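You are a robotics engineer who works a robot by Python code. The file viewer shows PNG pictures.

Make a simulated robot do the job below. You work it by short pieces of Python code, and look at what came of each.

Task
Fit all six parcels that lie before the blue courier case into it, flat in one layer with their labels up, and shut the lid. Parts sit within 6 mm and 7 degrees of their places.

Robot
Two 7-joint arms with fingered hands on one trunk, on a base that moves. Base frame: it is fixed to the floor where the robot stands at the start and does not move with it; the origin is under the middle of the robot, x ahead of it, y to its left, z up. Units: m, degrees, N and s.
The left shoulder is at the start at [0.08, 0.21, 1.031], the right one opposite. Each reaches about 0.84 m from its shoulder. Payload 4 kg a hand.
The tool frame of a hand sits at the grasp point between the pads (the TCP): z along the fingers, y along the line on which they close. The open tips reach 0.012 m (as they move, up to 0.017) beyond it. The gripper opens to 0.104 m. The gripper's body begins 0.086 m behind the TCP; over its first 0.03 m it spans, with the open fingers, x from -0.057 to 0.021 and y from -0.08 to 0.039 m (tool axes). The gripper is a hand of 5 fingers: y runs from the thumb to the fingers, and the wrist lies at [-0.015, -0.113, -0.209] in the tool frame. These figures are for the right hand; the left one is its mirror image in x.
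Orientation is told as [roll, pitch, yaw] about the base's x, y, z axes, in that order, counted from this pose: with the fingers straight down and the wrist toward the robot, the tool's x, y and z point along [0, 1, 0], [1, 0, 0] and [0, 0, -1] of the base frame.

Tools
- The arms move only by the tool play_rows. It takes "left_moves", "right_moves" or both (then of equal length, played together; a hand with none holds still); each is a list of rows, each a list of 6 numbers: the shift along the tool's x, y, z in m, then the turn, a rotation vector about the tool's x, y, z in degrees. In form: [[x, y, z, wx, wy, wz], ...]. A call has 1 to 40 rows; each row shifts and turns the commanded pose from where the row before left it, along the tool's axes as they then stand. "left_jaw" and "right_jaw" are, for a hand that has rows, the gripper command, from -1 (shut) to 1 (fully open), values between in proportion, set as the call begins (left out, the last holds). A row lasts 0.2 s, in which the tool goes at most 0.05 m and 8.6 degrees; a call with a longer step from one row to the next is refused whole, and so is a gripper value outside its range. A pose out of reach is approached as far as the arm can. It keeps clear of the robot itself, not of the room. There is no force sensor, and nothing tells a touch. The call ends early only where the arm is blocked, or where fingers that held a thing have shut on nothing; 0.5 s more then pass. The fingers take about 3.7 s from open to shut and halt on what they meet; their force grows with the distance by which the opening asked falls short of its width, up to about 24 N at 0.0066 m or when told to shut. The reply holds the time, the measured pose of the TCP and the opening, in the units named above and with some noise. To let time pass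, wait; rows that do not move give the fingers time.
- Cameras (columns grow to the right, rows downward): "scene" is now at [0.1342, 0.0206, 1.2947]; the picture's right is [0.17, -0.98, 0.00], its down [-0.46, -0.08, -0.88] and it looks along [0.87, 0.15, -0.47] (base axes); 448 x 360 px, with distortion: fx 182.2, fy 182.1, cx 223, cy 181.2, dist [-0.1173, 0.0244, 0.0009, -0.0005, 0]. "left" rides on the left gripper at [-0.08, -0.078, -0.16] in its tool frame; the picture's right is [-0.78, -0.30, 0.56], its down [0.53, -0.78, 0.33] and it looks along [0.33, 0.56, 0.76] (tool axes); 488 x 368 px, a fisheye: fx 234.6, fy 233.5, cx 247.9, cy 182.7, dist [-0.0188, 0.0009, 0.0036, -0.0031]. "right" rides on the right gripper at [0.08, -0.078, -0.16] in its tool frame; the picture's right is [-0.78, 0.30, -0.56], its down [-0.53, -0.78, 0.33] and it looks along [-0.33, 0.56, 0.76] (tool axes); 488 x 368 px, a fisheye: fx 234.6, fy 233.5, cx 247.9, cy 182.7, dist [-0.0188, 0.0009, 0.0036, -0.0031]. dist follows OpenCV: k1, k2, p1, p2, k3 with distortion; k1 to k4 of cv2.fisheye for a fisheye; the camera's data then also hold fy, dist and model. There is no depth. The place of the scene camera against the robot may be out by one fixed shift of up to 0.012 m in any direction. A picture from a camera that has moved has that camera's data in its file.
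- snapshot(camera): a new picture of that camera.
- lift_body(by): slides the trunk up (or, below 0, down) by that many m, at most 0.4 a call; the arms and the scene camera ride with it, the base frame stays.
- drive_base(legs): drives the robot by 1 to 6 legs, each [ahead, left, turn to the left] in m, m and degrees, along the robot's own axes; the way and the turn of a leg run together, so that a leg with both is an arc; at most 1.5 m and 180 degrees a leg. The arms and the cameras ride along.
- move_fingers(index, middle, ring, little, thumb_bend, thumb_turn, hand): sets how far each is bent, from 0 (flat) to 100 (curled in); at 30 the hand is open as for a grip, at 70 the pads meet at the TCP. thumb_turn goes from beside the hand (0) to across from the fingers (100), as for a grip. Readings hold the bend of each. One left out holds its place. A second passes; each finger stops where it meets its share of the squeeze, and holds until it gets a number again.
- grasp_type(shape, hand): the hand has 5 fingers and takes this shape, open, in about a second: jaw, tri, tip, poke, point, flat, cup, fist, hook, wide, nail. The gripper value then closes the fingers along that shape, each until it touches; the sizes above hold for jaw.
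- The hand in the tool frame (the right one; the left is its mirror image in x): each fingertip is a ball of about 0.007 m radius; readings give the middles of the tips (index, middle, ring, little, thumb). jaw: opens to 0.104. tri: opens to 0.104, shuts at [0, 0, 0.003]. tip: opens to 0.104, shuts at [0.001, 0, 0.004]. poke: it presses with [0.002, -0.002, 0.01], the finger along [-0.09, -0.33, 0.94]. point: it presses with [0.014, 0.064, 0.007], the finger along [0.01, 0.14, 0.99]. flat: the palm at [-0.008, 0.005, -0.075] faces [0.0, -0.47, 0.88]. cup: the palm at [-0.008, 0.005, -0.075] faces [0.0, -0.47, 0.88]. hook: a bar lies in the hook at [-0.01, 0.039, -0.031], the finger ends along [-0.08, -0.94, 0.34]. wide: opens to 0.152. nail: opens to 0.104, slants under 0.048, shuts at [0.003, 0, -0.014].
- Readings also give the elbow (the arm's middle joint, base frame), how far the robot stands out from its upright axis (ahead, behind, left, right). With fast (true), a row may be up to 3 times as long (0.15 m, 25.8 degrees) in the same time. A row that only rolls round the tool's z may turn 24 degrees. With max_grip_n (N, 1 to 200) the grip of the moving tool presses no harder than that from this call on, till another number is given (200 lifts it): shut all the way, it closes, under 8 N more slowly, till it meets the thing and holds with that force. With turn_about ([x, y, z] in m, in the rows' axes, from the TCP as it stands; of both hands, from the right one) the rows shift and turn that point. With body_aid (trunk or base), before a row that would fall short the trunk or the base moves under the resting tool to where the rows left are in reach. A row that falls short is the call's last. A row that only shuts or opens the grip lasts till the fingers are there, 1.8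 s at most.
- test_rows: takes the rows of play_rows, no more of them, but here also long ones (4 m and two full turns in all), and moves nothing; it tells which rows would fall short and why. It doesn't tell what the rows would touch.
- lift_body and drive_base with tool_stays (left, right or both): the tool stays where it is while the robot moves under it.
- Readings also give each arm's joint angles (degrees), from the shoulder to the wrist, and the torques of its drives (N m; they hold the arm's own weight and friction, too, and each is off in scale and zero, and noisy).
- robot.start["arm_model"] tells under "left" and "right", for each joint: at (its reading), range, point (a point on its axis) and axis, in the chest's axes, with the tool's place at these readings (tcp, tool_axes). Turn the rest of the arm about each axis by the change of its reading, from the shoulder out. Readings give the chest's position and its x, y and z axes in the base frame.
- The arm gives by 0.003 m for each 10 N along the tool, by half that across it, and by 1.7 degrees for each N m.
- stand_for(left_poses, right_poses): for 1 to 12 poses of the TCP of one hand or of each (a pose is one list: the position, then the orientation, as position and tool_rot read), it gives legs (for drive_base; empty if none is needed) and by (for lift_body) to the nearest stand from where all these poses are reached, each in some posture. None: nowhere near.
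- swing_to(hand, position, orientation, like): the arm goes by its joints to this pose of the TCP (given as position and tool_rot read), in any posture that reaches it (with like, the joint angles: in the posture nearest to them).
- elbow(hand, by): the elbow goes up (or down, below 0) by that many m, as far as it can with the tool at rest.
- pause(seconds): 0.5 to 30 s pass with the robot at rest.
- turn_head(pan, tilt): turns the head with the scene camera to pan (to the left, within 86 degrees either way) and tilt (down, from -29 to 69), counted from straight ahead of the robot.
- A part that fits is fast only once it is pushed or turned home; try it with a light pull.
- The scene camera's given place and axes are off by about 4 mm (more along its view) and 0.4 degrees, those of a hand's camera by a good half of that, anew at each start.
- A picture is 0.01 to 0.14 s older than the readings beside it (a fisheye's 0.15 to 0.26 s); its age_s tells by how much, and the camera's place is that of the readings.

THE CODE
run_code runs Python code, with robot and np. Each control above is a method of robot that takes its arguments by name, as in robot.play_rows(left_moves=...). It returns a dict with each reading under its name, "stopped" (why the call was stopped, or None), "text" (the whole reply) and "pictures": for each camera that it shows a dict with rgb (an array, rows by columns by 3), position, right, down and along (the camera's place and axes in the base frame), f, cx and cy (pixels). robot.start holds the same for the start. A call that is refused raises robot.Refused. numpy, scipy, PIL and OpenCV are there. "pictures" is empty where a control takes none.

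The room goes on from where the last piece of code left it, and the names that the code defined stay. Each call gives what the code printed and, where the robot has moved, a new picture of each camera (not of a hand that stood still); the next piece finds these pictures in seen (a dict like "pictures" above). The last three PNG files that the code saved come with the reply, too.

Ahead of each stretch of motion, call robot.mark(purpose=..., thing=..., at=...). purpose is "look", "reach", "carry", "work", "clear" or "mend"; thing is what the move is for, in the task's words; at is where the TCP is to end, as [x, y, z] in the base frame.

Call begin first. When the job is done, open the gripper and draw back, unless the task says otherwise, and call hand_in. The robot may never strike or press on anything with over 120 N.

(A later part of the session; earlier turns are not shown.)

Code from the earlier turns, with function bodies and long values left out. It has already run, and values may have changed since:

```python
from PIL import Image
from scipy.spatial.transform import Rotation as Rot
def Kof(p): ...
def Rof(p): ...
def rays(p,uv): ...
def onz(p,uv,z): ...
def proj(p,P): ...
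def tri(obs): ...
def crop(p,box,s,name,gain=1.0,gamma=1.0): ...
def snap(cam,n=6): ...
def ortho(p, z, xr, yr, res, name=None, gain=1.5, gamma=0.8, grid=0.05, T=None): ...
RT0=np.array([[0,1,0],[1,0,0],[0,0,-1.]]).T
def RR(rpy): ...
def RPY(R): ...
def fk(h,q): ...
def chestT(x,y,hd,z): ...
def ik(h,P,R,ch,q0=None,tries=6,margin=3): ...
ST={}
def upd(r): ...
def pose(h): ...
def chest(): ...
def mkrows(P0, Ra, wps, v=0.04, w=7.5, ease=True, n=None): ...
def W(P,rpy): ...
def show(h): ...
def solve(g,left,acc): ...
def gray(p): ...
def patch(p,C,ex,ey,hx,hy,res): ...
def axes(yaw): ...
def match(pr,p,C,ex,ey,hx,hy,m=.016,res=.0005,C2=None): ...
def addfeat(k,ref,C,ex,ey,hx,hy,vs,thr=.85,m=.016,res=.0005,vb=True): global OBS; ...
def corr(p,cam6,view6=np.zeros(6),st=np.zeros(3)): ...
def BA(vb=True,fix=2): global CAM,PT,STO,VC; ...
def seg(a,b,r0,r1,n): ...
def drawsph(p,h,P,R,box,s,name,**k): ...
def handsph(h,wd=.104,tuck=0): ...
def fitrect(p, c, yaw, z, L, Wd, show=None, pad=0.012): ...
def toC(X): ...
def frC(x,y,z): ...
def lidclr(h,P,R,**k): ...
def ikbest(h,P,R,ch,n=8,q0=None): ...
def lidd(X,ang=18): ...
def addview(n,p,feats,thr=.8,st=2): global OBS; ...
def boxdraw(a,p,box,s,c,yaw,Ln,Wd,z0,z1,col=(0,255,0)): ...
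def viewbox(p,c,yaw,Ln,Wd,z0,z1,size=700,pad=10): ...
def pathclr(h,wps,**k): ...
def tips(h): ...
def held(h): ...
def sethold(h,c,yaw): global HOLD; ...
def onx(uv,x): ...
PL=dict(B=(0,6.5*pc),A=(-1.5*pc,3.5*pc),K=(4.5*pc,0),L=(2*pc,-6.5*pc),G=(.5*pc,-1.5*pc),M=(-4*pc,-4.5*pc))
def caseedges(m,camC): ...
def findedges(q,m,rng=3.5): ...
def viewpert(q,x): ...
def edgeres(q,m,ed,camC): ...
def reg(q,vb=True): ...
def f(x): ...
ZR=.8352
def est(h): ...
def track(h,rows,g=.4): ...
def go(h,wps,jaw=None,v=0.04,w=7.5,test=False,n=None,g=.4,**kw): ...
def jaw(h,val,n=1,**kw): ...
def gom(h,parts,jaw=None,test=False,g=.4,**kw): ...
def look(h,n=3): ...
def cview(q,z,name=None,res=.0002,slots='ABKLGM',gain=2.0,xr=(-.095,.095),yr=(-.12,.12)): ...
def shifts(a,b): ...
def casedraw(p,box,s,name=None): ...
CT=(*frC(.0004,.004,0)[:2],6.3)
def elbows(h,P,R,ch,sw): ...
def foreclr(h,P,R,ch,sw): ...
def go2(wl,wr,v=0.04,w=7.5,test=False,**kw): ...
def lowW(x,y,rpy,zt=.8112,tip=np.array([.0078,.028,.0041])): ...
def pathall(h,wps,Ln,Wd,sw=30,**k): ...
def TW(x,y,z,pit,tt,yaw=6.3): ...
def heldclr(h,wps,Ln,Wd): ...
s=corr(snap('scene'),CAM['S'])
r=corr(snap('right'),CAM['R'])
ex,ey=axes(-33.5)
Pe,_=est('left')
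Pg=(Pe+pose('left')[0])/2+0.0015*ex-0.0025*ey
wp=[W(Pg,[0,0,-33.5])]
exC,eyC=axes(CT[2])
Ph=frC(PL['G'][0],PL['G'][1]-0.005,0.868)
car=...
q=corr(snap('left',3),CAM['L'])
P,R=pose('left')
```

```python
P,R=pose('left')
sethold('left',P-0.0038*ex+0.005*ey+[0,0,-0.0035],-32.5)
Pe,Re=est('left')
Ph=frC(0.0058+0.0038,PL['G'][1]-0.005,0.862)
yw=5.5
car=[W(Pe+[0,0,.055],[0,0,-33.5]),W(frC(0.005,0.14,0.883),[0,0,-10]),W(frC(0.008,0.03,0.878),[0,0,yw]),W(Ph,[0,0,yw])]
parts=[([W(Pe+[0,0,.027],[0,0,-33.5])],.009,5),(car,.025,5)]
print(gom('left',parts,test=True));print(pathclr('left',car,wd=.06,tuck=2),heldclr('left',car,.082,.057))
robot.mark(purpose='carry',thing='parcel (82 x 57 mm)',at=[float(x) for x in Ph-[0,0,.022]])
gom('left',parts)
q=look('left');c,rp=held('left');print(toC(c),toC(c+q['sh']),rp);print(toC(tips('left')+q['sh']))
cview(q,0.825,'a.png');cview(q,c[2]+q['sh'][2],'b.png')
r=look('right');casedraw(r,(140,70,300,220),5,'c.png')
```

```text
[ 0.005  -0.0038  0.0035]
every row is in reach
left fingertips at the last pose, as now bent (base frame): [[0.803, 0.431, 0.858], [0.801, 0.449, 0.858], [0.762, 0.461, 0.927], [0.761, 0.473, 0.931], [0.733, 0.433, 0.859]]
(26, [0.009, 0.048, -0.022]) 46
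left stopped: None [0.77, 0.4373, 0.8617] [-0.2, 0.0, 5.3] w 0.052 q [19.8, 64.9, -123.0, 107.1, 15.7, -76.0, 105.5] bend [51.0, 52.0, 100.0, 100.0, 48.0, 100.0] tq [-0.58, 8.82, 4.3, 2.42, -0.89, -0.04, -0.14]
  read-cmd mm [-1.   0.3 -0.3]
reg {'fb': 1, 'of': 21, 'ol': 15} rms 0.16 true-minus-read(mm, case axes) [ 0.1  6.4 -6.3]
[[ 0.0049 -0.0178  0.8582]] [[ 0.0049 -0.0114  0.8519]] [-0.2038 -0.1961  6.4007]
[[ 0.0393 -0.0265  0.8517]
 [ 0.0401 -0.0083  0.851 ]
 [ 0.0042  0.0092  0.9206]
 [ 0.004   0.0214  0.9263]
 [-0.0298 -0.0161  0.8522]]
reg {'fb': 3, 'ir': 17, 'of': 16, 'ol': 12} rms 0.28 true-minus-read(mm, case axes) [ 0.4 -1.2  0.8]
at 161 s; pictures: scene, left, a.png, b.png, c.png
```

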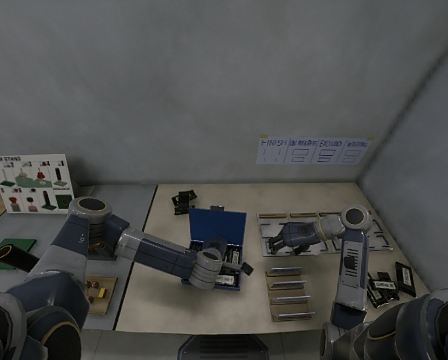

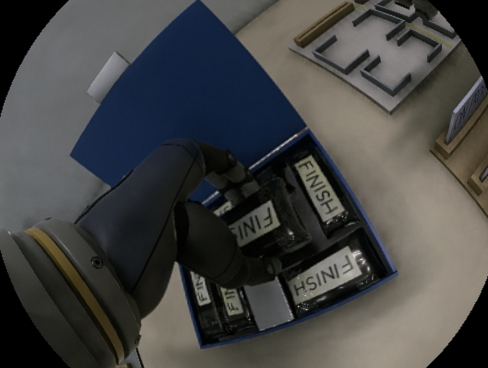

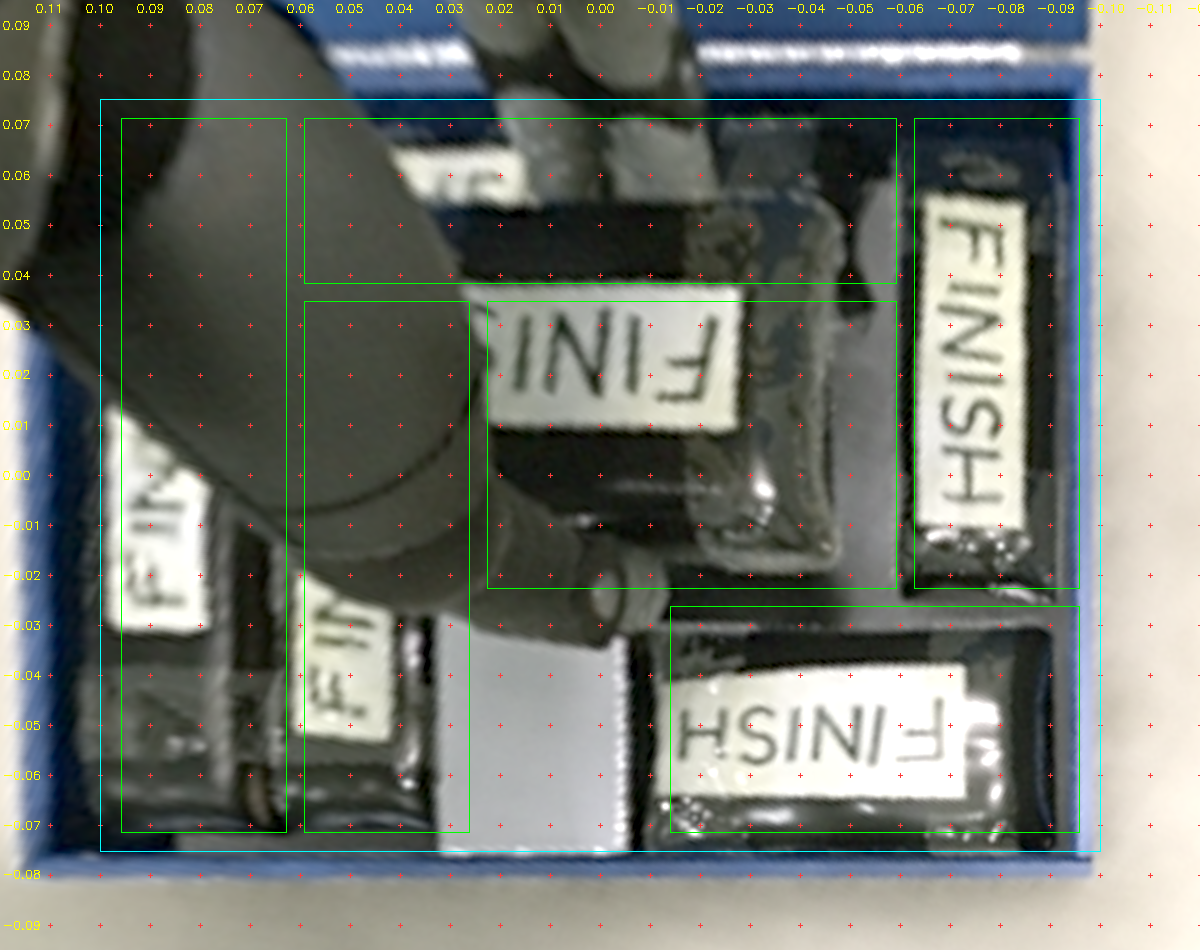

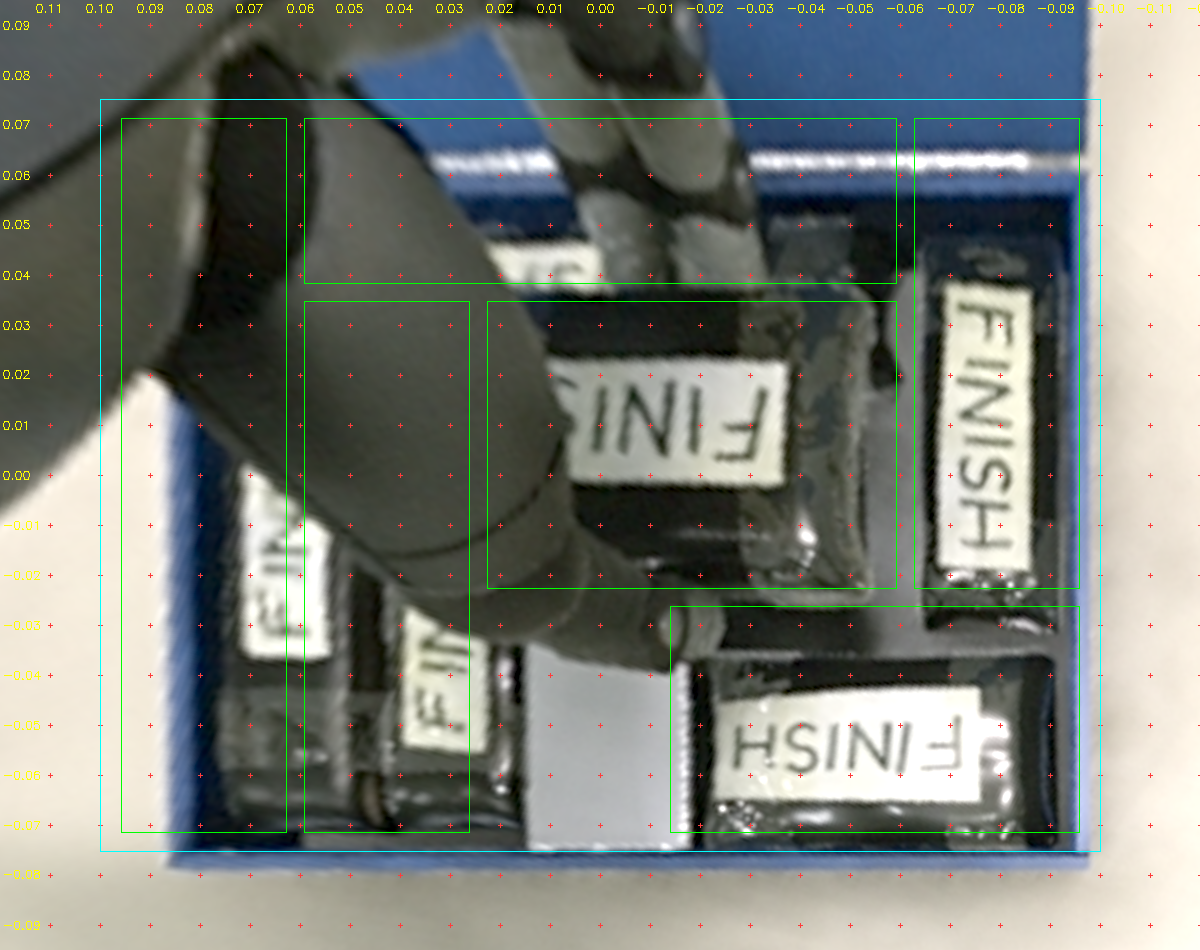

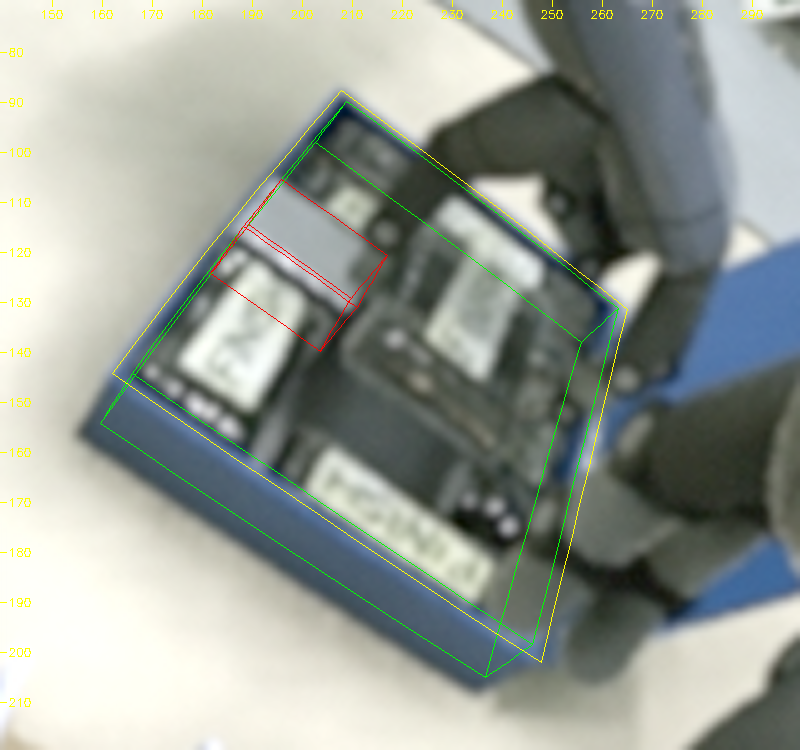

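```python
q0=corr(snap('left',5),CAM['L'])
cview(q0,ZR,'a.png');cview(q0,0.8582,'b.png')
cview(r,0.8582,'c.png')
```

```text
at 161 s; pictures: a.png, b.png, c.png
```

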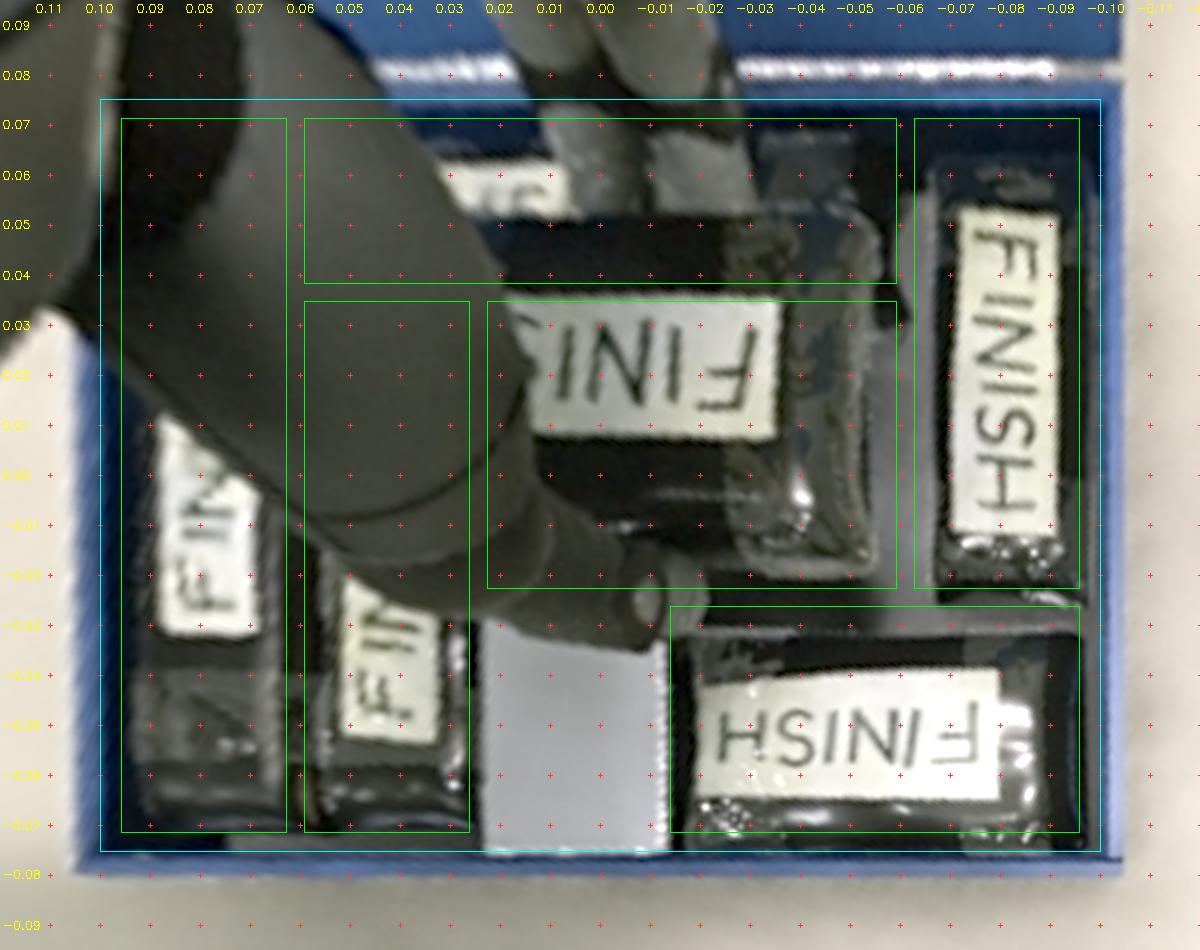

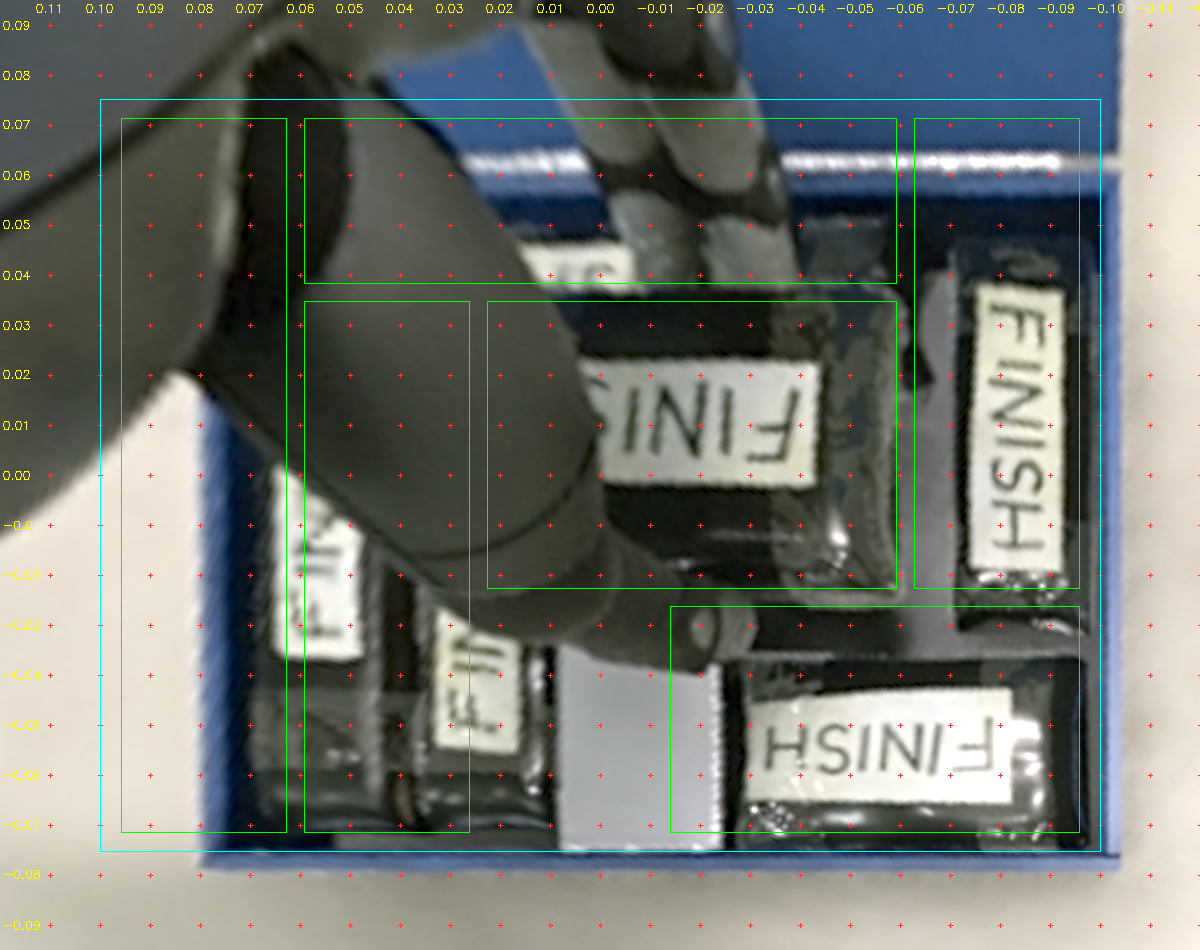

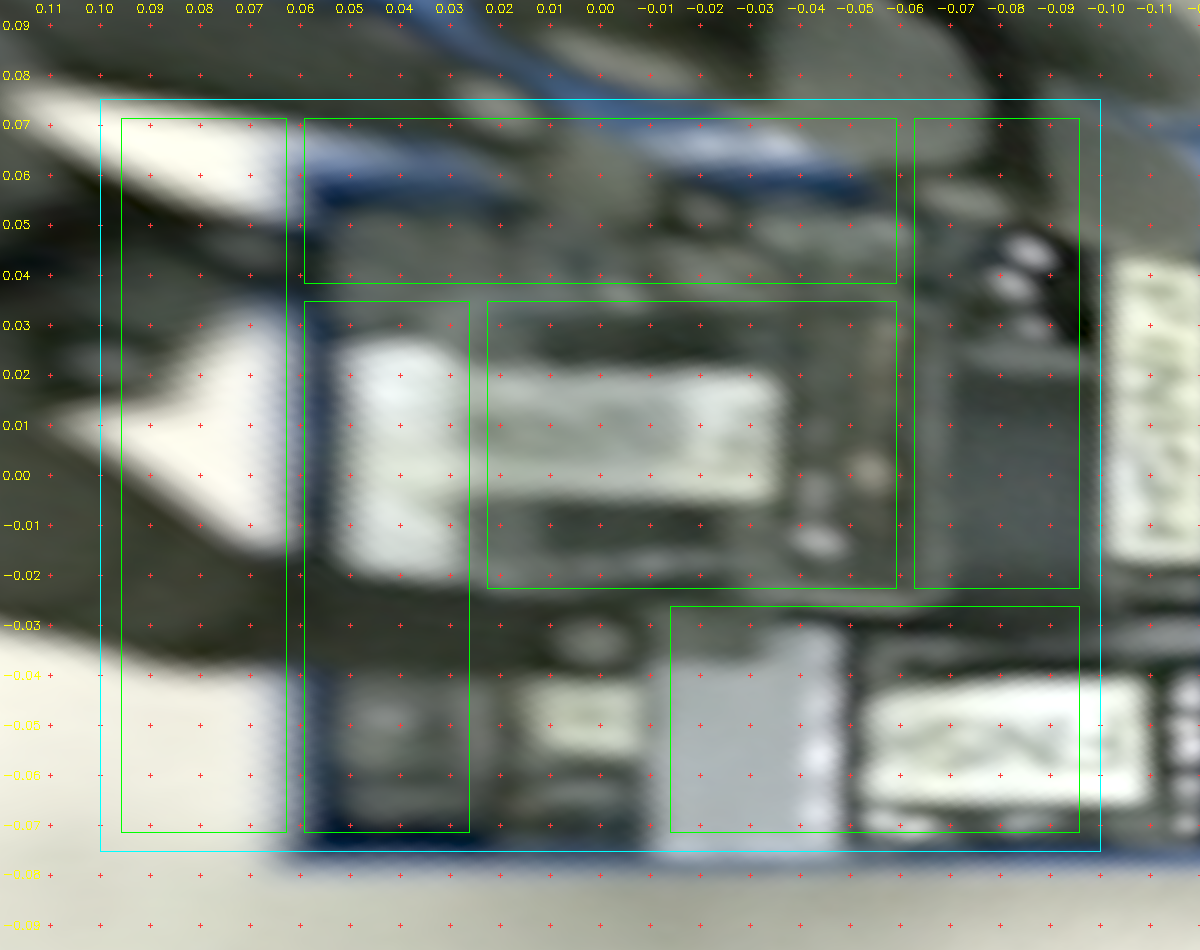

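```python
Pe,Re=est('left')
Pn=Pe+0.0005*exC;Pn[2]=0.8392
robot.mark(purpose='carry',thing='parcel (82 x 57 mm)',at=[float(x) for x in Pn])
go('left',[(Pn,Re)],v=.008)
print(toC(tips('left')))
q0=corr(snap('left',3),CAM['L']);c,rp=held('left');print(toC(c),rp)
cview(q0,c[2],'a.png')
```

```text
left stopped: None [0.7711, 0.4362, 0.8384] [-0.3, 0.0, 5.2] w 0.052 q [19.8, 62.4, -124.8, 103.5, 13.0, -73.5, 106.1] bend [52.0, 52.0, 100.0, 100.0, 48.0, 100.0] tq [-0.21, 8.88, 4.37, 2.59, -0.8, 0.0, -0.1]
  read-cmd mm [-0.  -1.  -0.8]
[[ 0.0402 -0.0342  0.8347]
 [ 0.041  -0.0159  0.834 ]
 [ 0.0052  0.0017  0.9036]
 [ 0.005   0.014   0.9092]
 [-0.0289 -0.0237  0.8352]]
[[ 0.0059 -0.0191  0.8349]] [-0.3038 -0.1942  6.301 ]
at 162 s; pictures: scene, left, a.png
```

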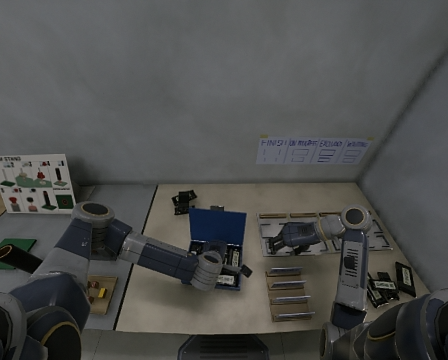

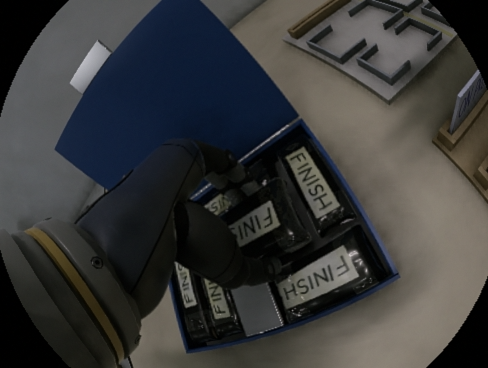

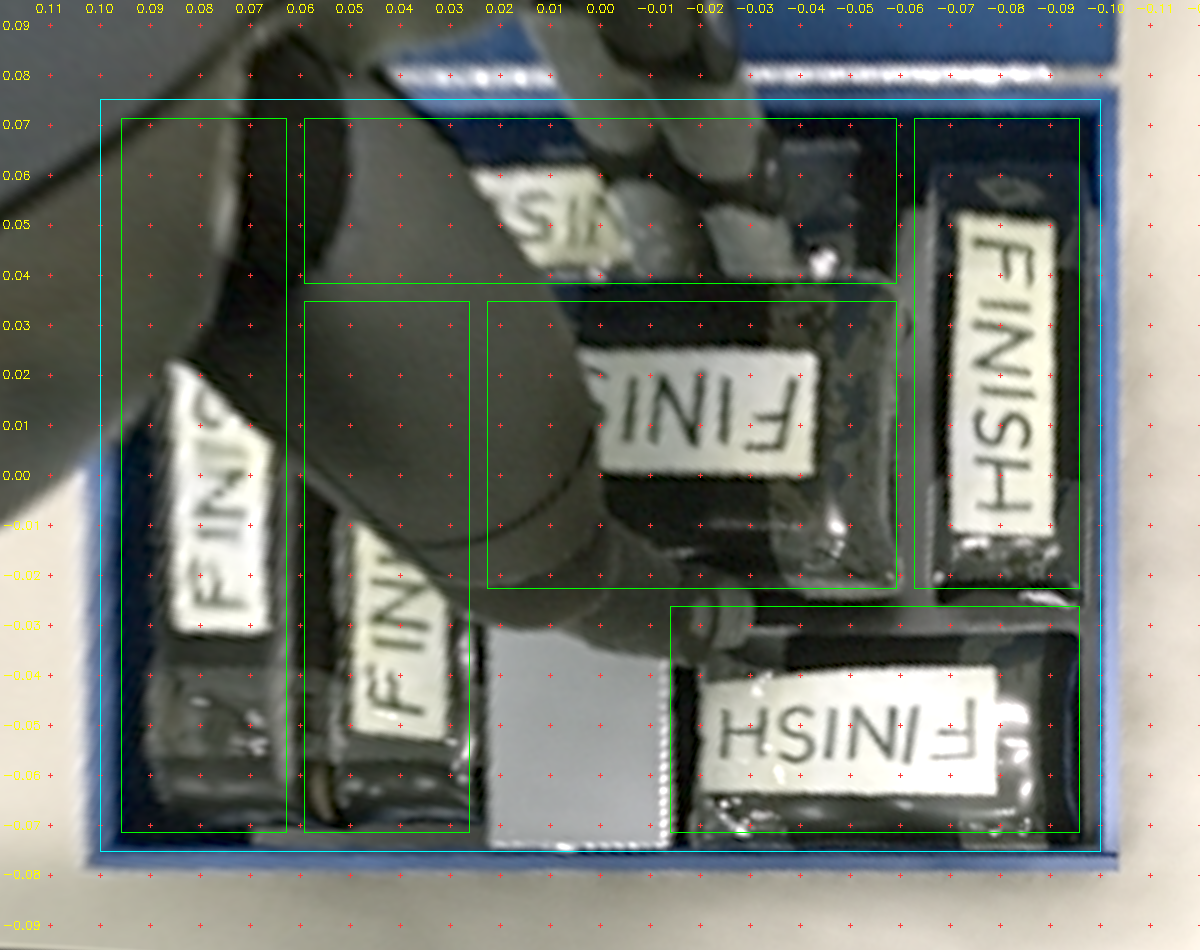

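```python
robot.mark(purpose='clear',thing='parcel (82 x 57 mm)',at=[float(x) for x in Pn])
jaw('left',2*0.067/0.104-1,2,max_grip_n=7)
print(toC(tips('left')))
q0=corr(snap('left',4),CAM['L'])
cview(q0,0.826,'a.png')
r=look('right');casedraw(r,(140,70,300,220),5,'c.png');cview(r,0.828,'b.png')
```

```text
left stopped: None [0.7742, 0.4359, 0.841] [-0.3, -0.1, 5.3] w 0.071 q [19.8, 62.6, -124.5, 103.6, 13.2, -73.6, 105.9] bend [44.0, 42.0, 95.0, 97.0, 42.0, 99.0] tq [-1.38, 7.91, 2.02, 2.98, 0.07, 0.01, -0.13]
[[-0.0073, 0.0403, 0.0041], [0.0087, 0.0428, 0.0044], [0.025, -0.0066, -0.0547], [0.0373, -0.0067, -0.0624], [-0.0002, -0.0438, 0.0027]]
  read-cmd mm [ 3.1 -0.9  2.1]
[[ 0.0528 -0.0328  0.837 ]
 [ 0.0556 -0.0168  0.8366]
 [ 0.0064  0.0007  0.8956]
 [ 0.0065  0.013   0.9032]
 [-0.0312 -0.0242  0.8382]]
reg {'ir': 17, 'of': 16, 'ol': 7} rms 0.34 true-minus-read(mm, case axes) [ 0.6 -4.1  3.7]
at 164 s; pictures: scene, left, a.png, c.png, b.png
```

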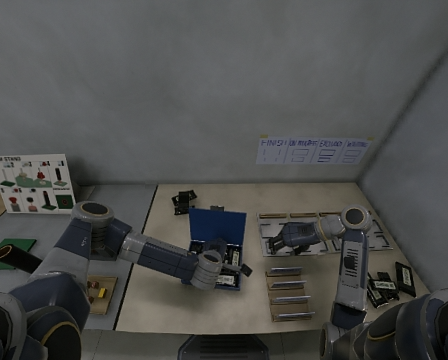

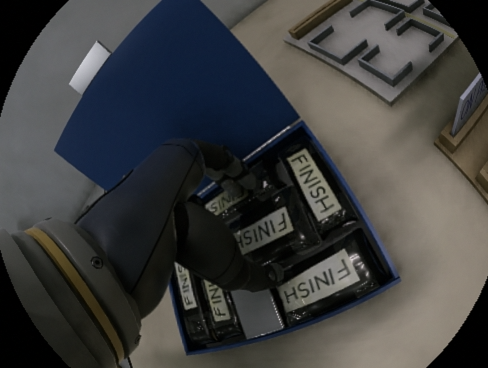

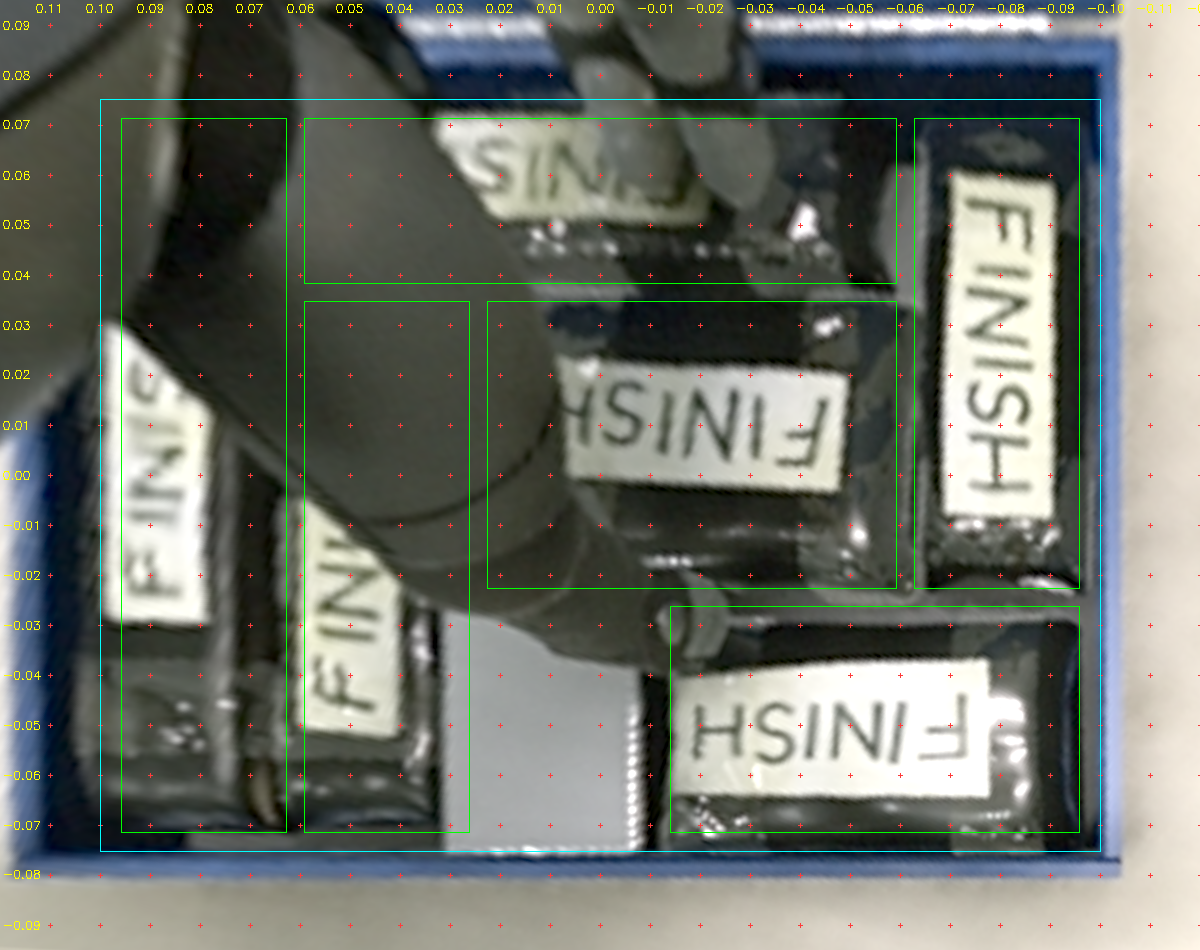

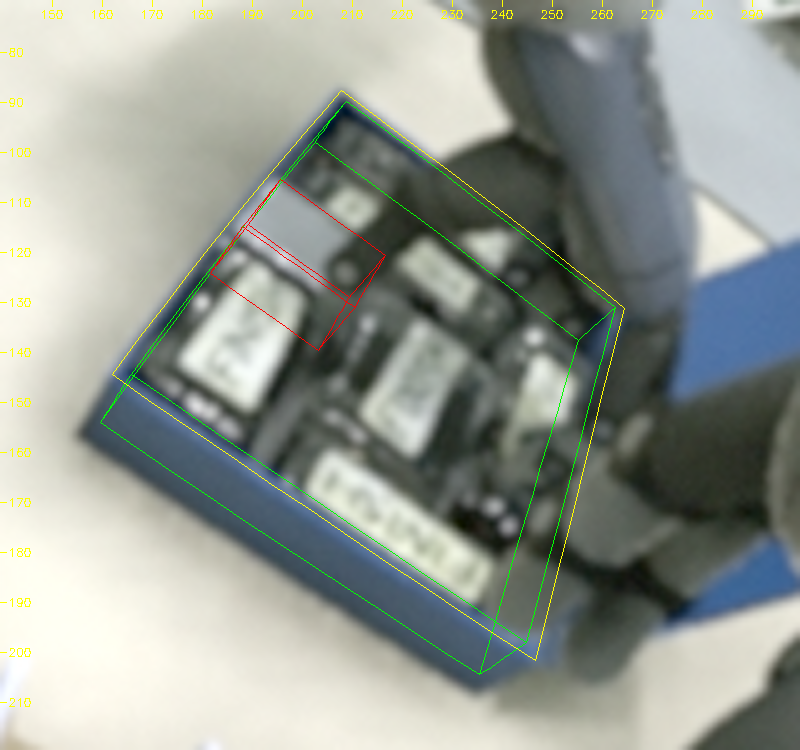

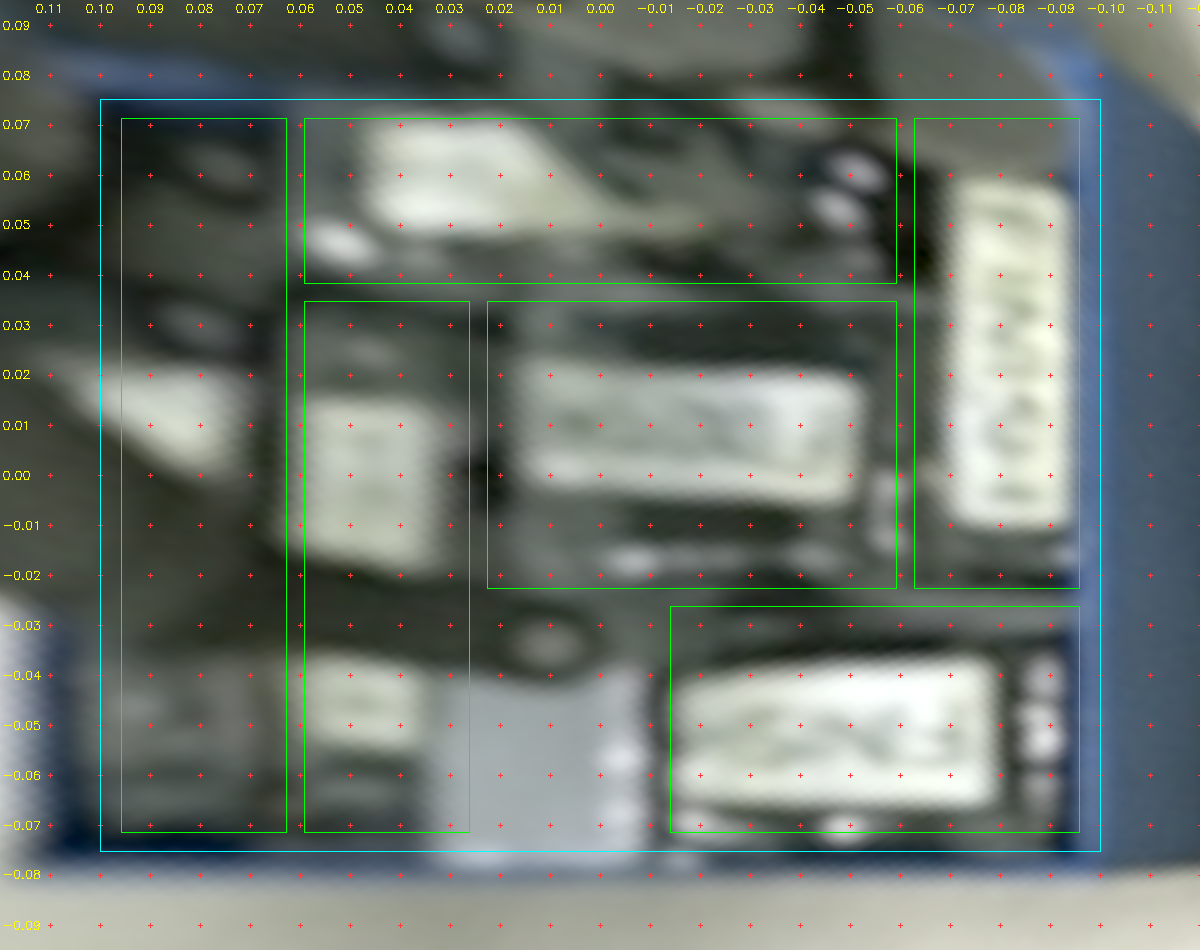

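```python
print({k:v for k,v in ST.items() if not k.startswith(('left_','right_'))})
print(ST['left_elbow'] if 'left_elbow' in ST else [k for k in ST])
RC=Rot.from_euler('z',CT[2],degrees=True).as_matrix()
def ori(p,roll=0,yaw=0):
    return RC@Rot.from_euler('z',yaw,degrees=True).as_matrix()@Rot.from_euler('y',p,degrees=True).as_matrix()@Rot.from_euler('x',roll,degrees=True).as_matrix()@RT0
def arc(th,r=.172,n=0,y=0.002):
    t=np.radians(th);return frC(.082-r*np.cos(t)+n*np.sin(t),y,.836+r*np.sin(t)+n*np.cos(t))
def testw(h,wps):
    P,R=est(h);rows=[]
    for p,r in wps:
        rows.append([float(x) for x in np.r_[R.T@(p-P),np.degrees(Rot.from_matrix(R.T@r).as_rotvec())]]);P,R=p,r
    return robot.test_rows(**{h+'_moves':rows})['text'].split('\nleft fingertips')[0].split('\nright fingertips')[0]
Pe,Re=est('left')
for p0,p1,ro,yw in [(-15,-35,0,0),(-15,-35,-30,0),(-15,-35,-45,0),(-15,-35,0,-30),(-15,-35,-20,-25),(-15,-35,0,-45),(-15,-30,-30,-30)]:
    wps=[(Pe+[0,0,.06],Re),(frC(.04,0,1.03),ori(p0,ro/2,yw/2)),(arc(108,.21),ori(p0,ro/2,yw/2))]
    for th in (108,90,70,50,30,15,0):
        f=1-th/108
        wps.append((arc(th),ori(p0+(p1-p0)*f,ro*(.5+.5*f),yw*(.5+.5*f))))
    print((p0,p1,ro,yw),testw('left',wps))
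```

```text
{'stopped': None, 'clock': 163.5, 'trunk travel left (down, up)': [-0.656, 0.184], 'robot x, y, heading': [0.4118, 0.3423, 13.1], 'stands out': [0.451, 0.27, 0.386, 0.396], 'chest position': [0.4123, 0.3401, 1.2807], 'chest axes': [[0.9739, 0.2269, -0.0021], [-0.2269, 0.9739, 0.0005], [0.0022, 0.0, 1.0]], 'head pan, tilt': [-0.1, 45.0], "left joints allow a turn about the tool's z of": [360.0, -100.0], "right joints allow a turn about the tool's z of": [190.0, -150.0], 'stopped in row 1 (right hand)': 'the held thing left the tool; the commanded pose is now the measured one', 'stopped in row 4 (right hand)': 'the held thing left the tool; the commanded pose is now the measured one'}
[0.657, 0.7256, 1.153]
(-15, -35, 0, 0) left hand would fall short: row 9, 10 (row 9: joint 3, 6 at its end (1 is at the shoulder); short by 0.044 m and 3.0 degrees; another posture of the arm reaches the last pose; with body_aid the robot looks for a place from which the rows are in reach)
(-15, -35, -30, 0) left hand would fall short: row 7, 8, 9, 10 (row 7: joint 3 at its end (1 is at the shoulder); short by 0.007 m and 0.0 degrees; another posture of the arm reaches the last pose; with body_aid the robot looks for a place from which the rows are in reach)
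(-15, -35, -45, 0) left hand would fall short: row 7, 8, 9, 10 (row 7: joint 3 at its end (1 is at the shoulder); short by 0.012 m and 1.0 degrees; another posture of the arm reaches the last pose; with body_aid the robot looks for a place from which the rows are in reach)
(-15, -35, 0, -30) left hand would fall short: row 8, 9, 10 (row 8: joint 3 at its end (1 is at the shoulder); short by 0.049 m and 3.0 degrees; another posture of the arm reaches the last pose; with body_aid the robot looks for a place from which the rows are in reach)
(-15, -35, -20, -25) every row is in reach
(-15, -35, 0, -45) left hand would fall short: row 8, 9, 10 (row 8: joint 3 at its end (1 is at the shoulder); short by 0.036 m and 4.0 degrees; another posture of the arm reaches the last pose; with body_aid the robot looks for a place from which the rows are in reach)
(-15, -30, -30, -30) left hand would fall short: row 8, 9, 10 (row 8: joint 3 at its end (1 is at the shoulder); short by 0.006 m and 1.0 degrees; another posture of the arm reaches the last pose; with body_aid the robot looks for a place from which the rows are in reach)
at 164 s; pictures: scene
```

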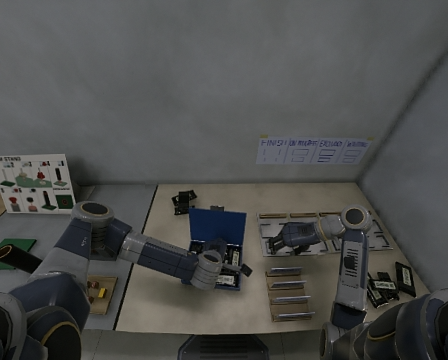

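```python
Pe,Re=est('left')
wps=[(Pe+[0,0,.035],Re),(frC(.025,-.012,.96),ori(-4))]
print(go('left',wps,v=.03,test=True),pathclr('left',wps,wd=.072,tuck=2))
robot.mark(purpose='clear',thing='parcel (82 x 57 mm)',at=[float(x) for x in wps[-1][0]])
gom('left',[([(Pe+[0,0,.012],Re)],.012,5),(wps,.03,5)])
qL=corr(snap('left',6),CAM['L']);qR=corr(snap('right',6),CAM['R']);qS=corr(snap('scene',6),CAM['S'])
cview(qL,0.828,'a.png');cview(qR,0.828,'b.png');cview(qL,ZR,'c.png')
reg(qL);reg(qR);
```

```text
every row is in reach
left fingertips at the last pose, as now bent (base frame): [[0.826, 0.446, 0.959], [0.827, 0.464, 0.959], [0.772, 0.473, 1.014], [0.77, 0.485, 1.022], [0.742, 0.445, 0.954]] (16, [0.009, 0.052, -0.022])
left stopped: None [0.7843, 0.4498, 0.9598] [0.0, -4.0, 6.2] w 0.0663 q [22.1, 74.8, -111.6, 119.0, 24.9, -85.4, 100.7] bend [44.0, 44.0, 95.0, 96.0, 45.0, 99.0] tq [-0.81, 9.47, 4.67, 1.3, -0.89, -0.01, -0.1]
  read-cmd mm [-0.8 -0.1 -0.2]
reg {'fb': 5, 'of': 18, 'ol': 13} rms 0.67 true-minus-read(mm, case axes) [ -1.8   1.3 -10.8]
reg {'fb': 8, 'ir': 17, 'of': 17, 'ol': 18} rms 0.39 true-minus-read(mm, case axes) [ 0.1  5.3 -3.7]
at 165 s; pictures: scene, left, a.png, b.png, c.png
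```

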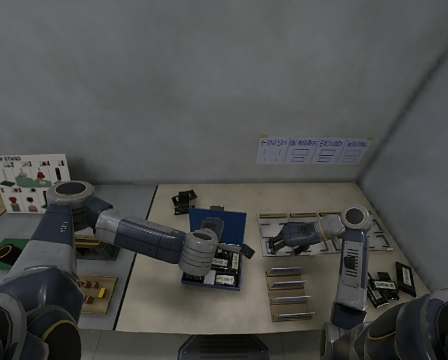

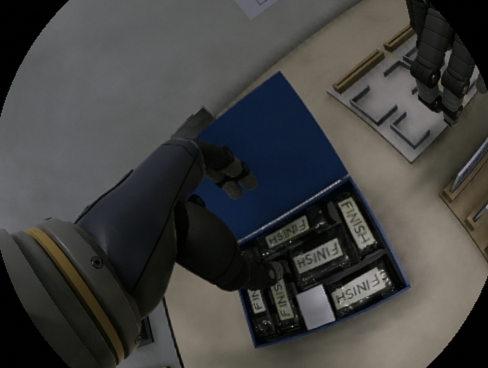

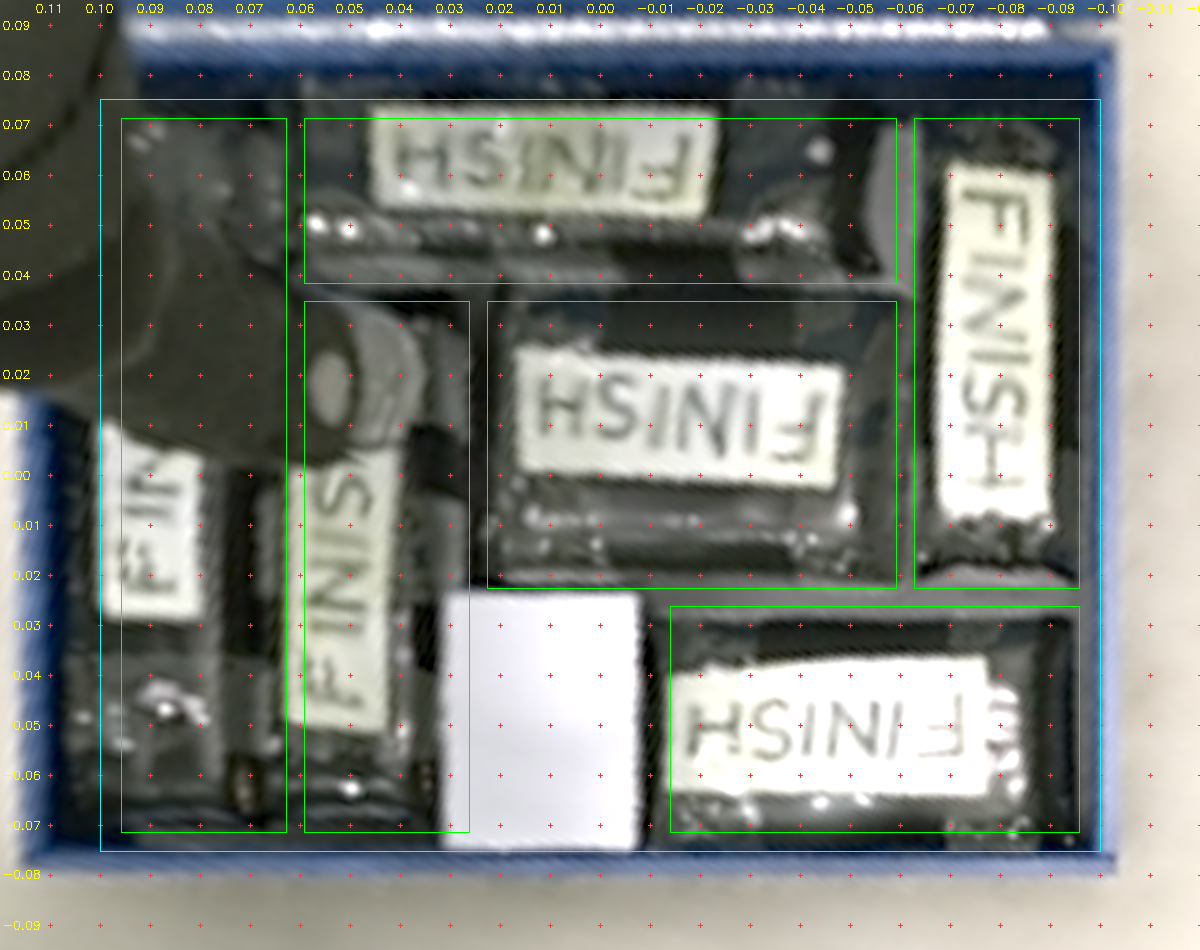

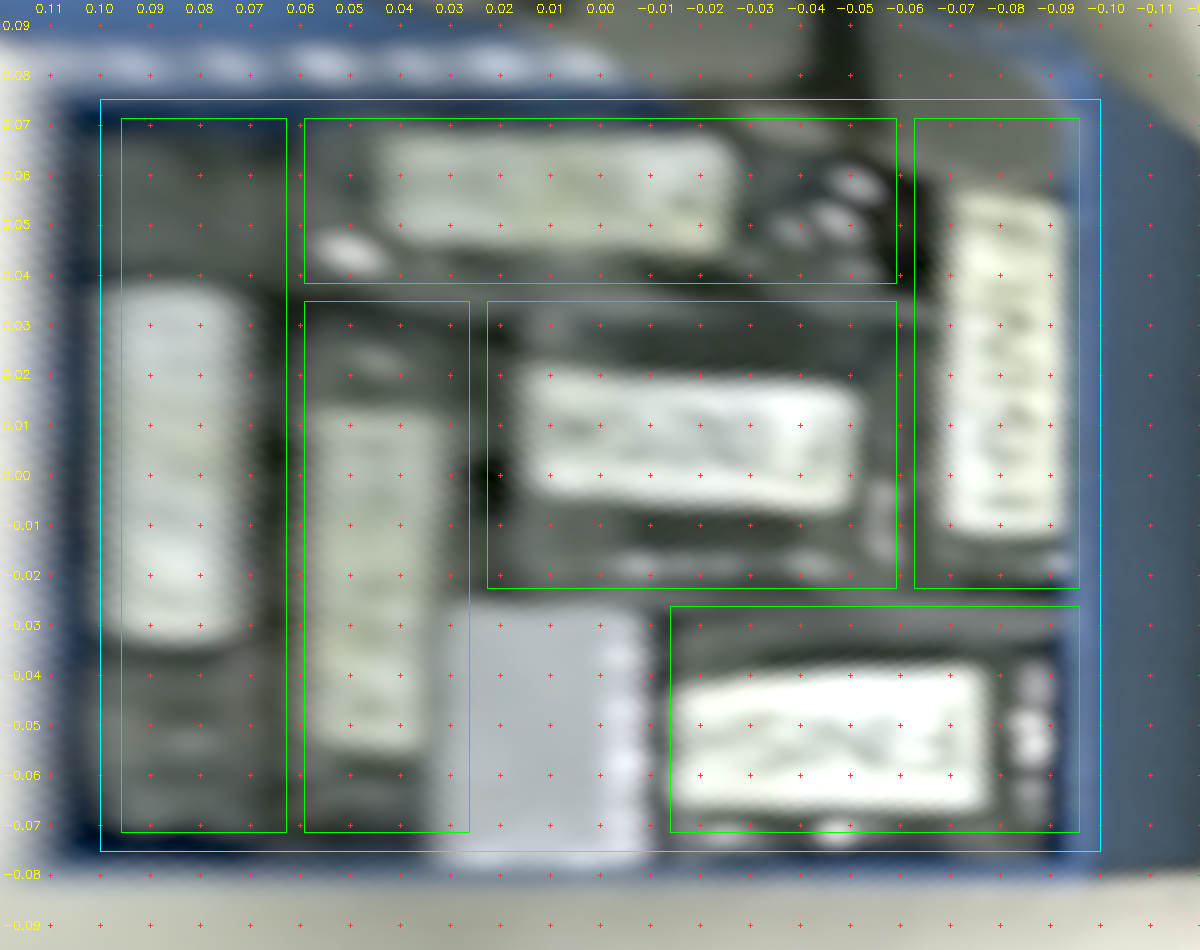

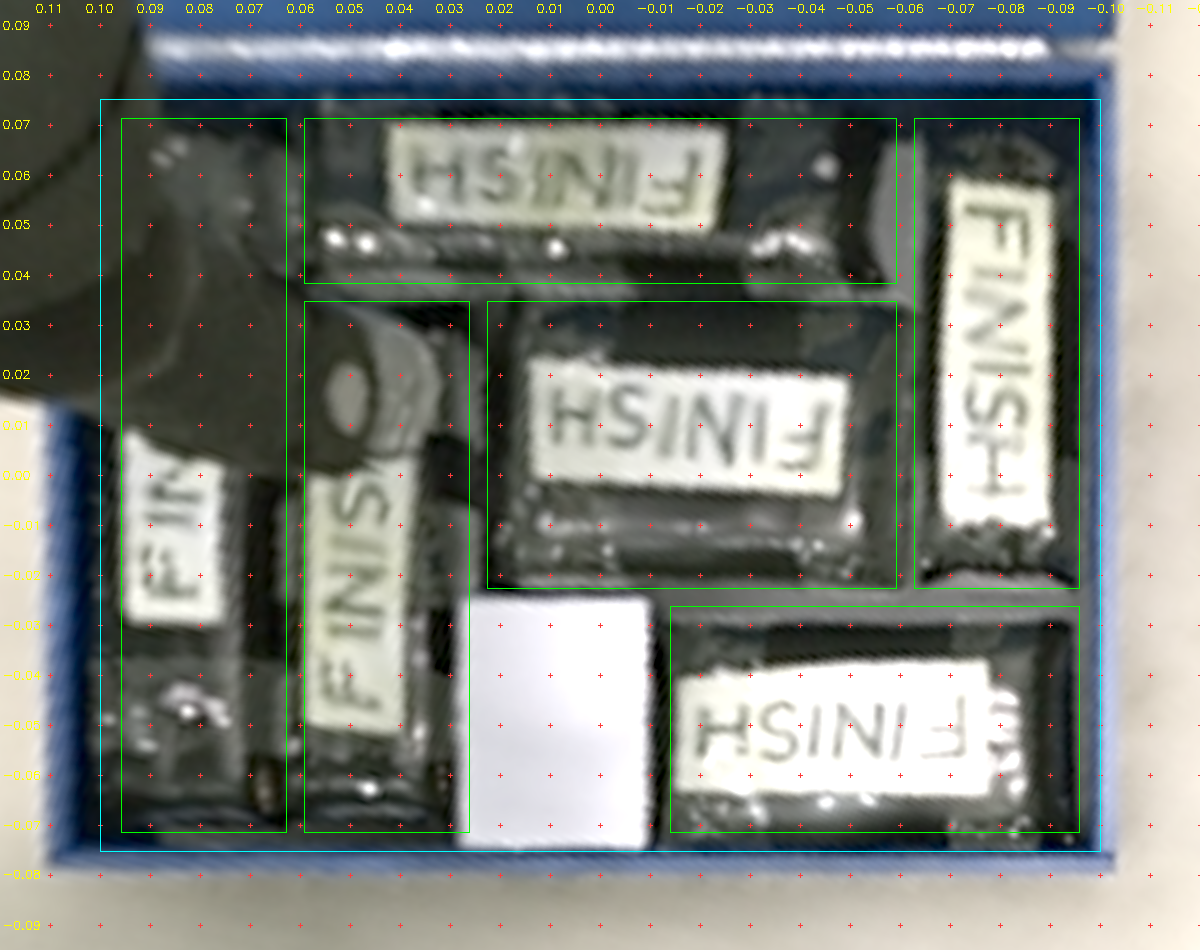

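```python
qLr=reg(qL)
cview(qLr,0.817,'a.png',gain=2.6)
cview(qLr,ZR,'b.png',gain=2.0)
a=crop(qR,(290,80,380,170),6,None,1.6,.7);b=crop(qL,(160,85,250,175),6,None,2.0,.7)
Image.fromarray(np.hstack([a,b])).save('c.png')
```

```text
reg {'fb': 5, 'of': 18, 'ol': 13} rms 0.67 true-minus-read(mm, case axes) [ -1.8   1.3 -10.8]
at 165 s; pictures: a.png, b.png, c.png
```

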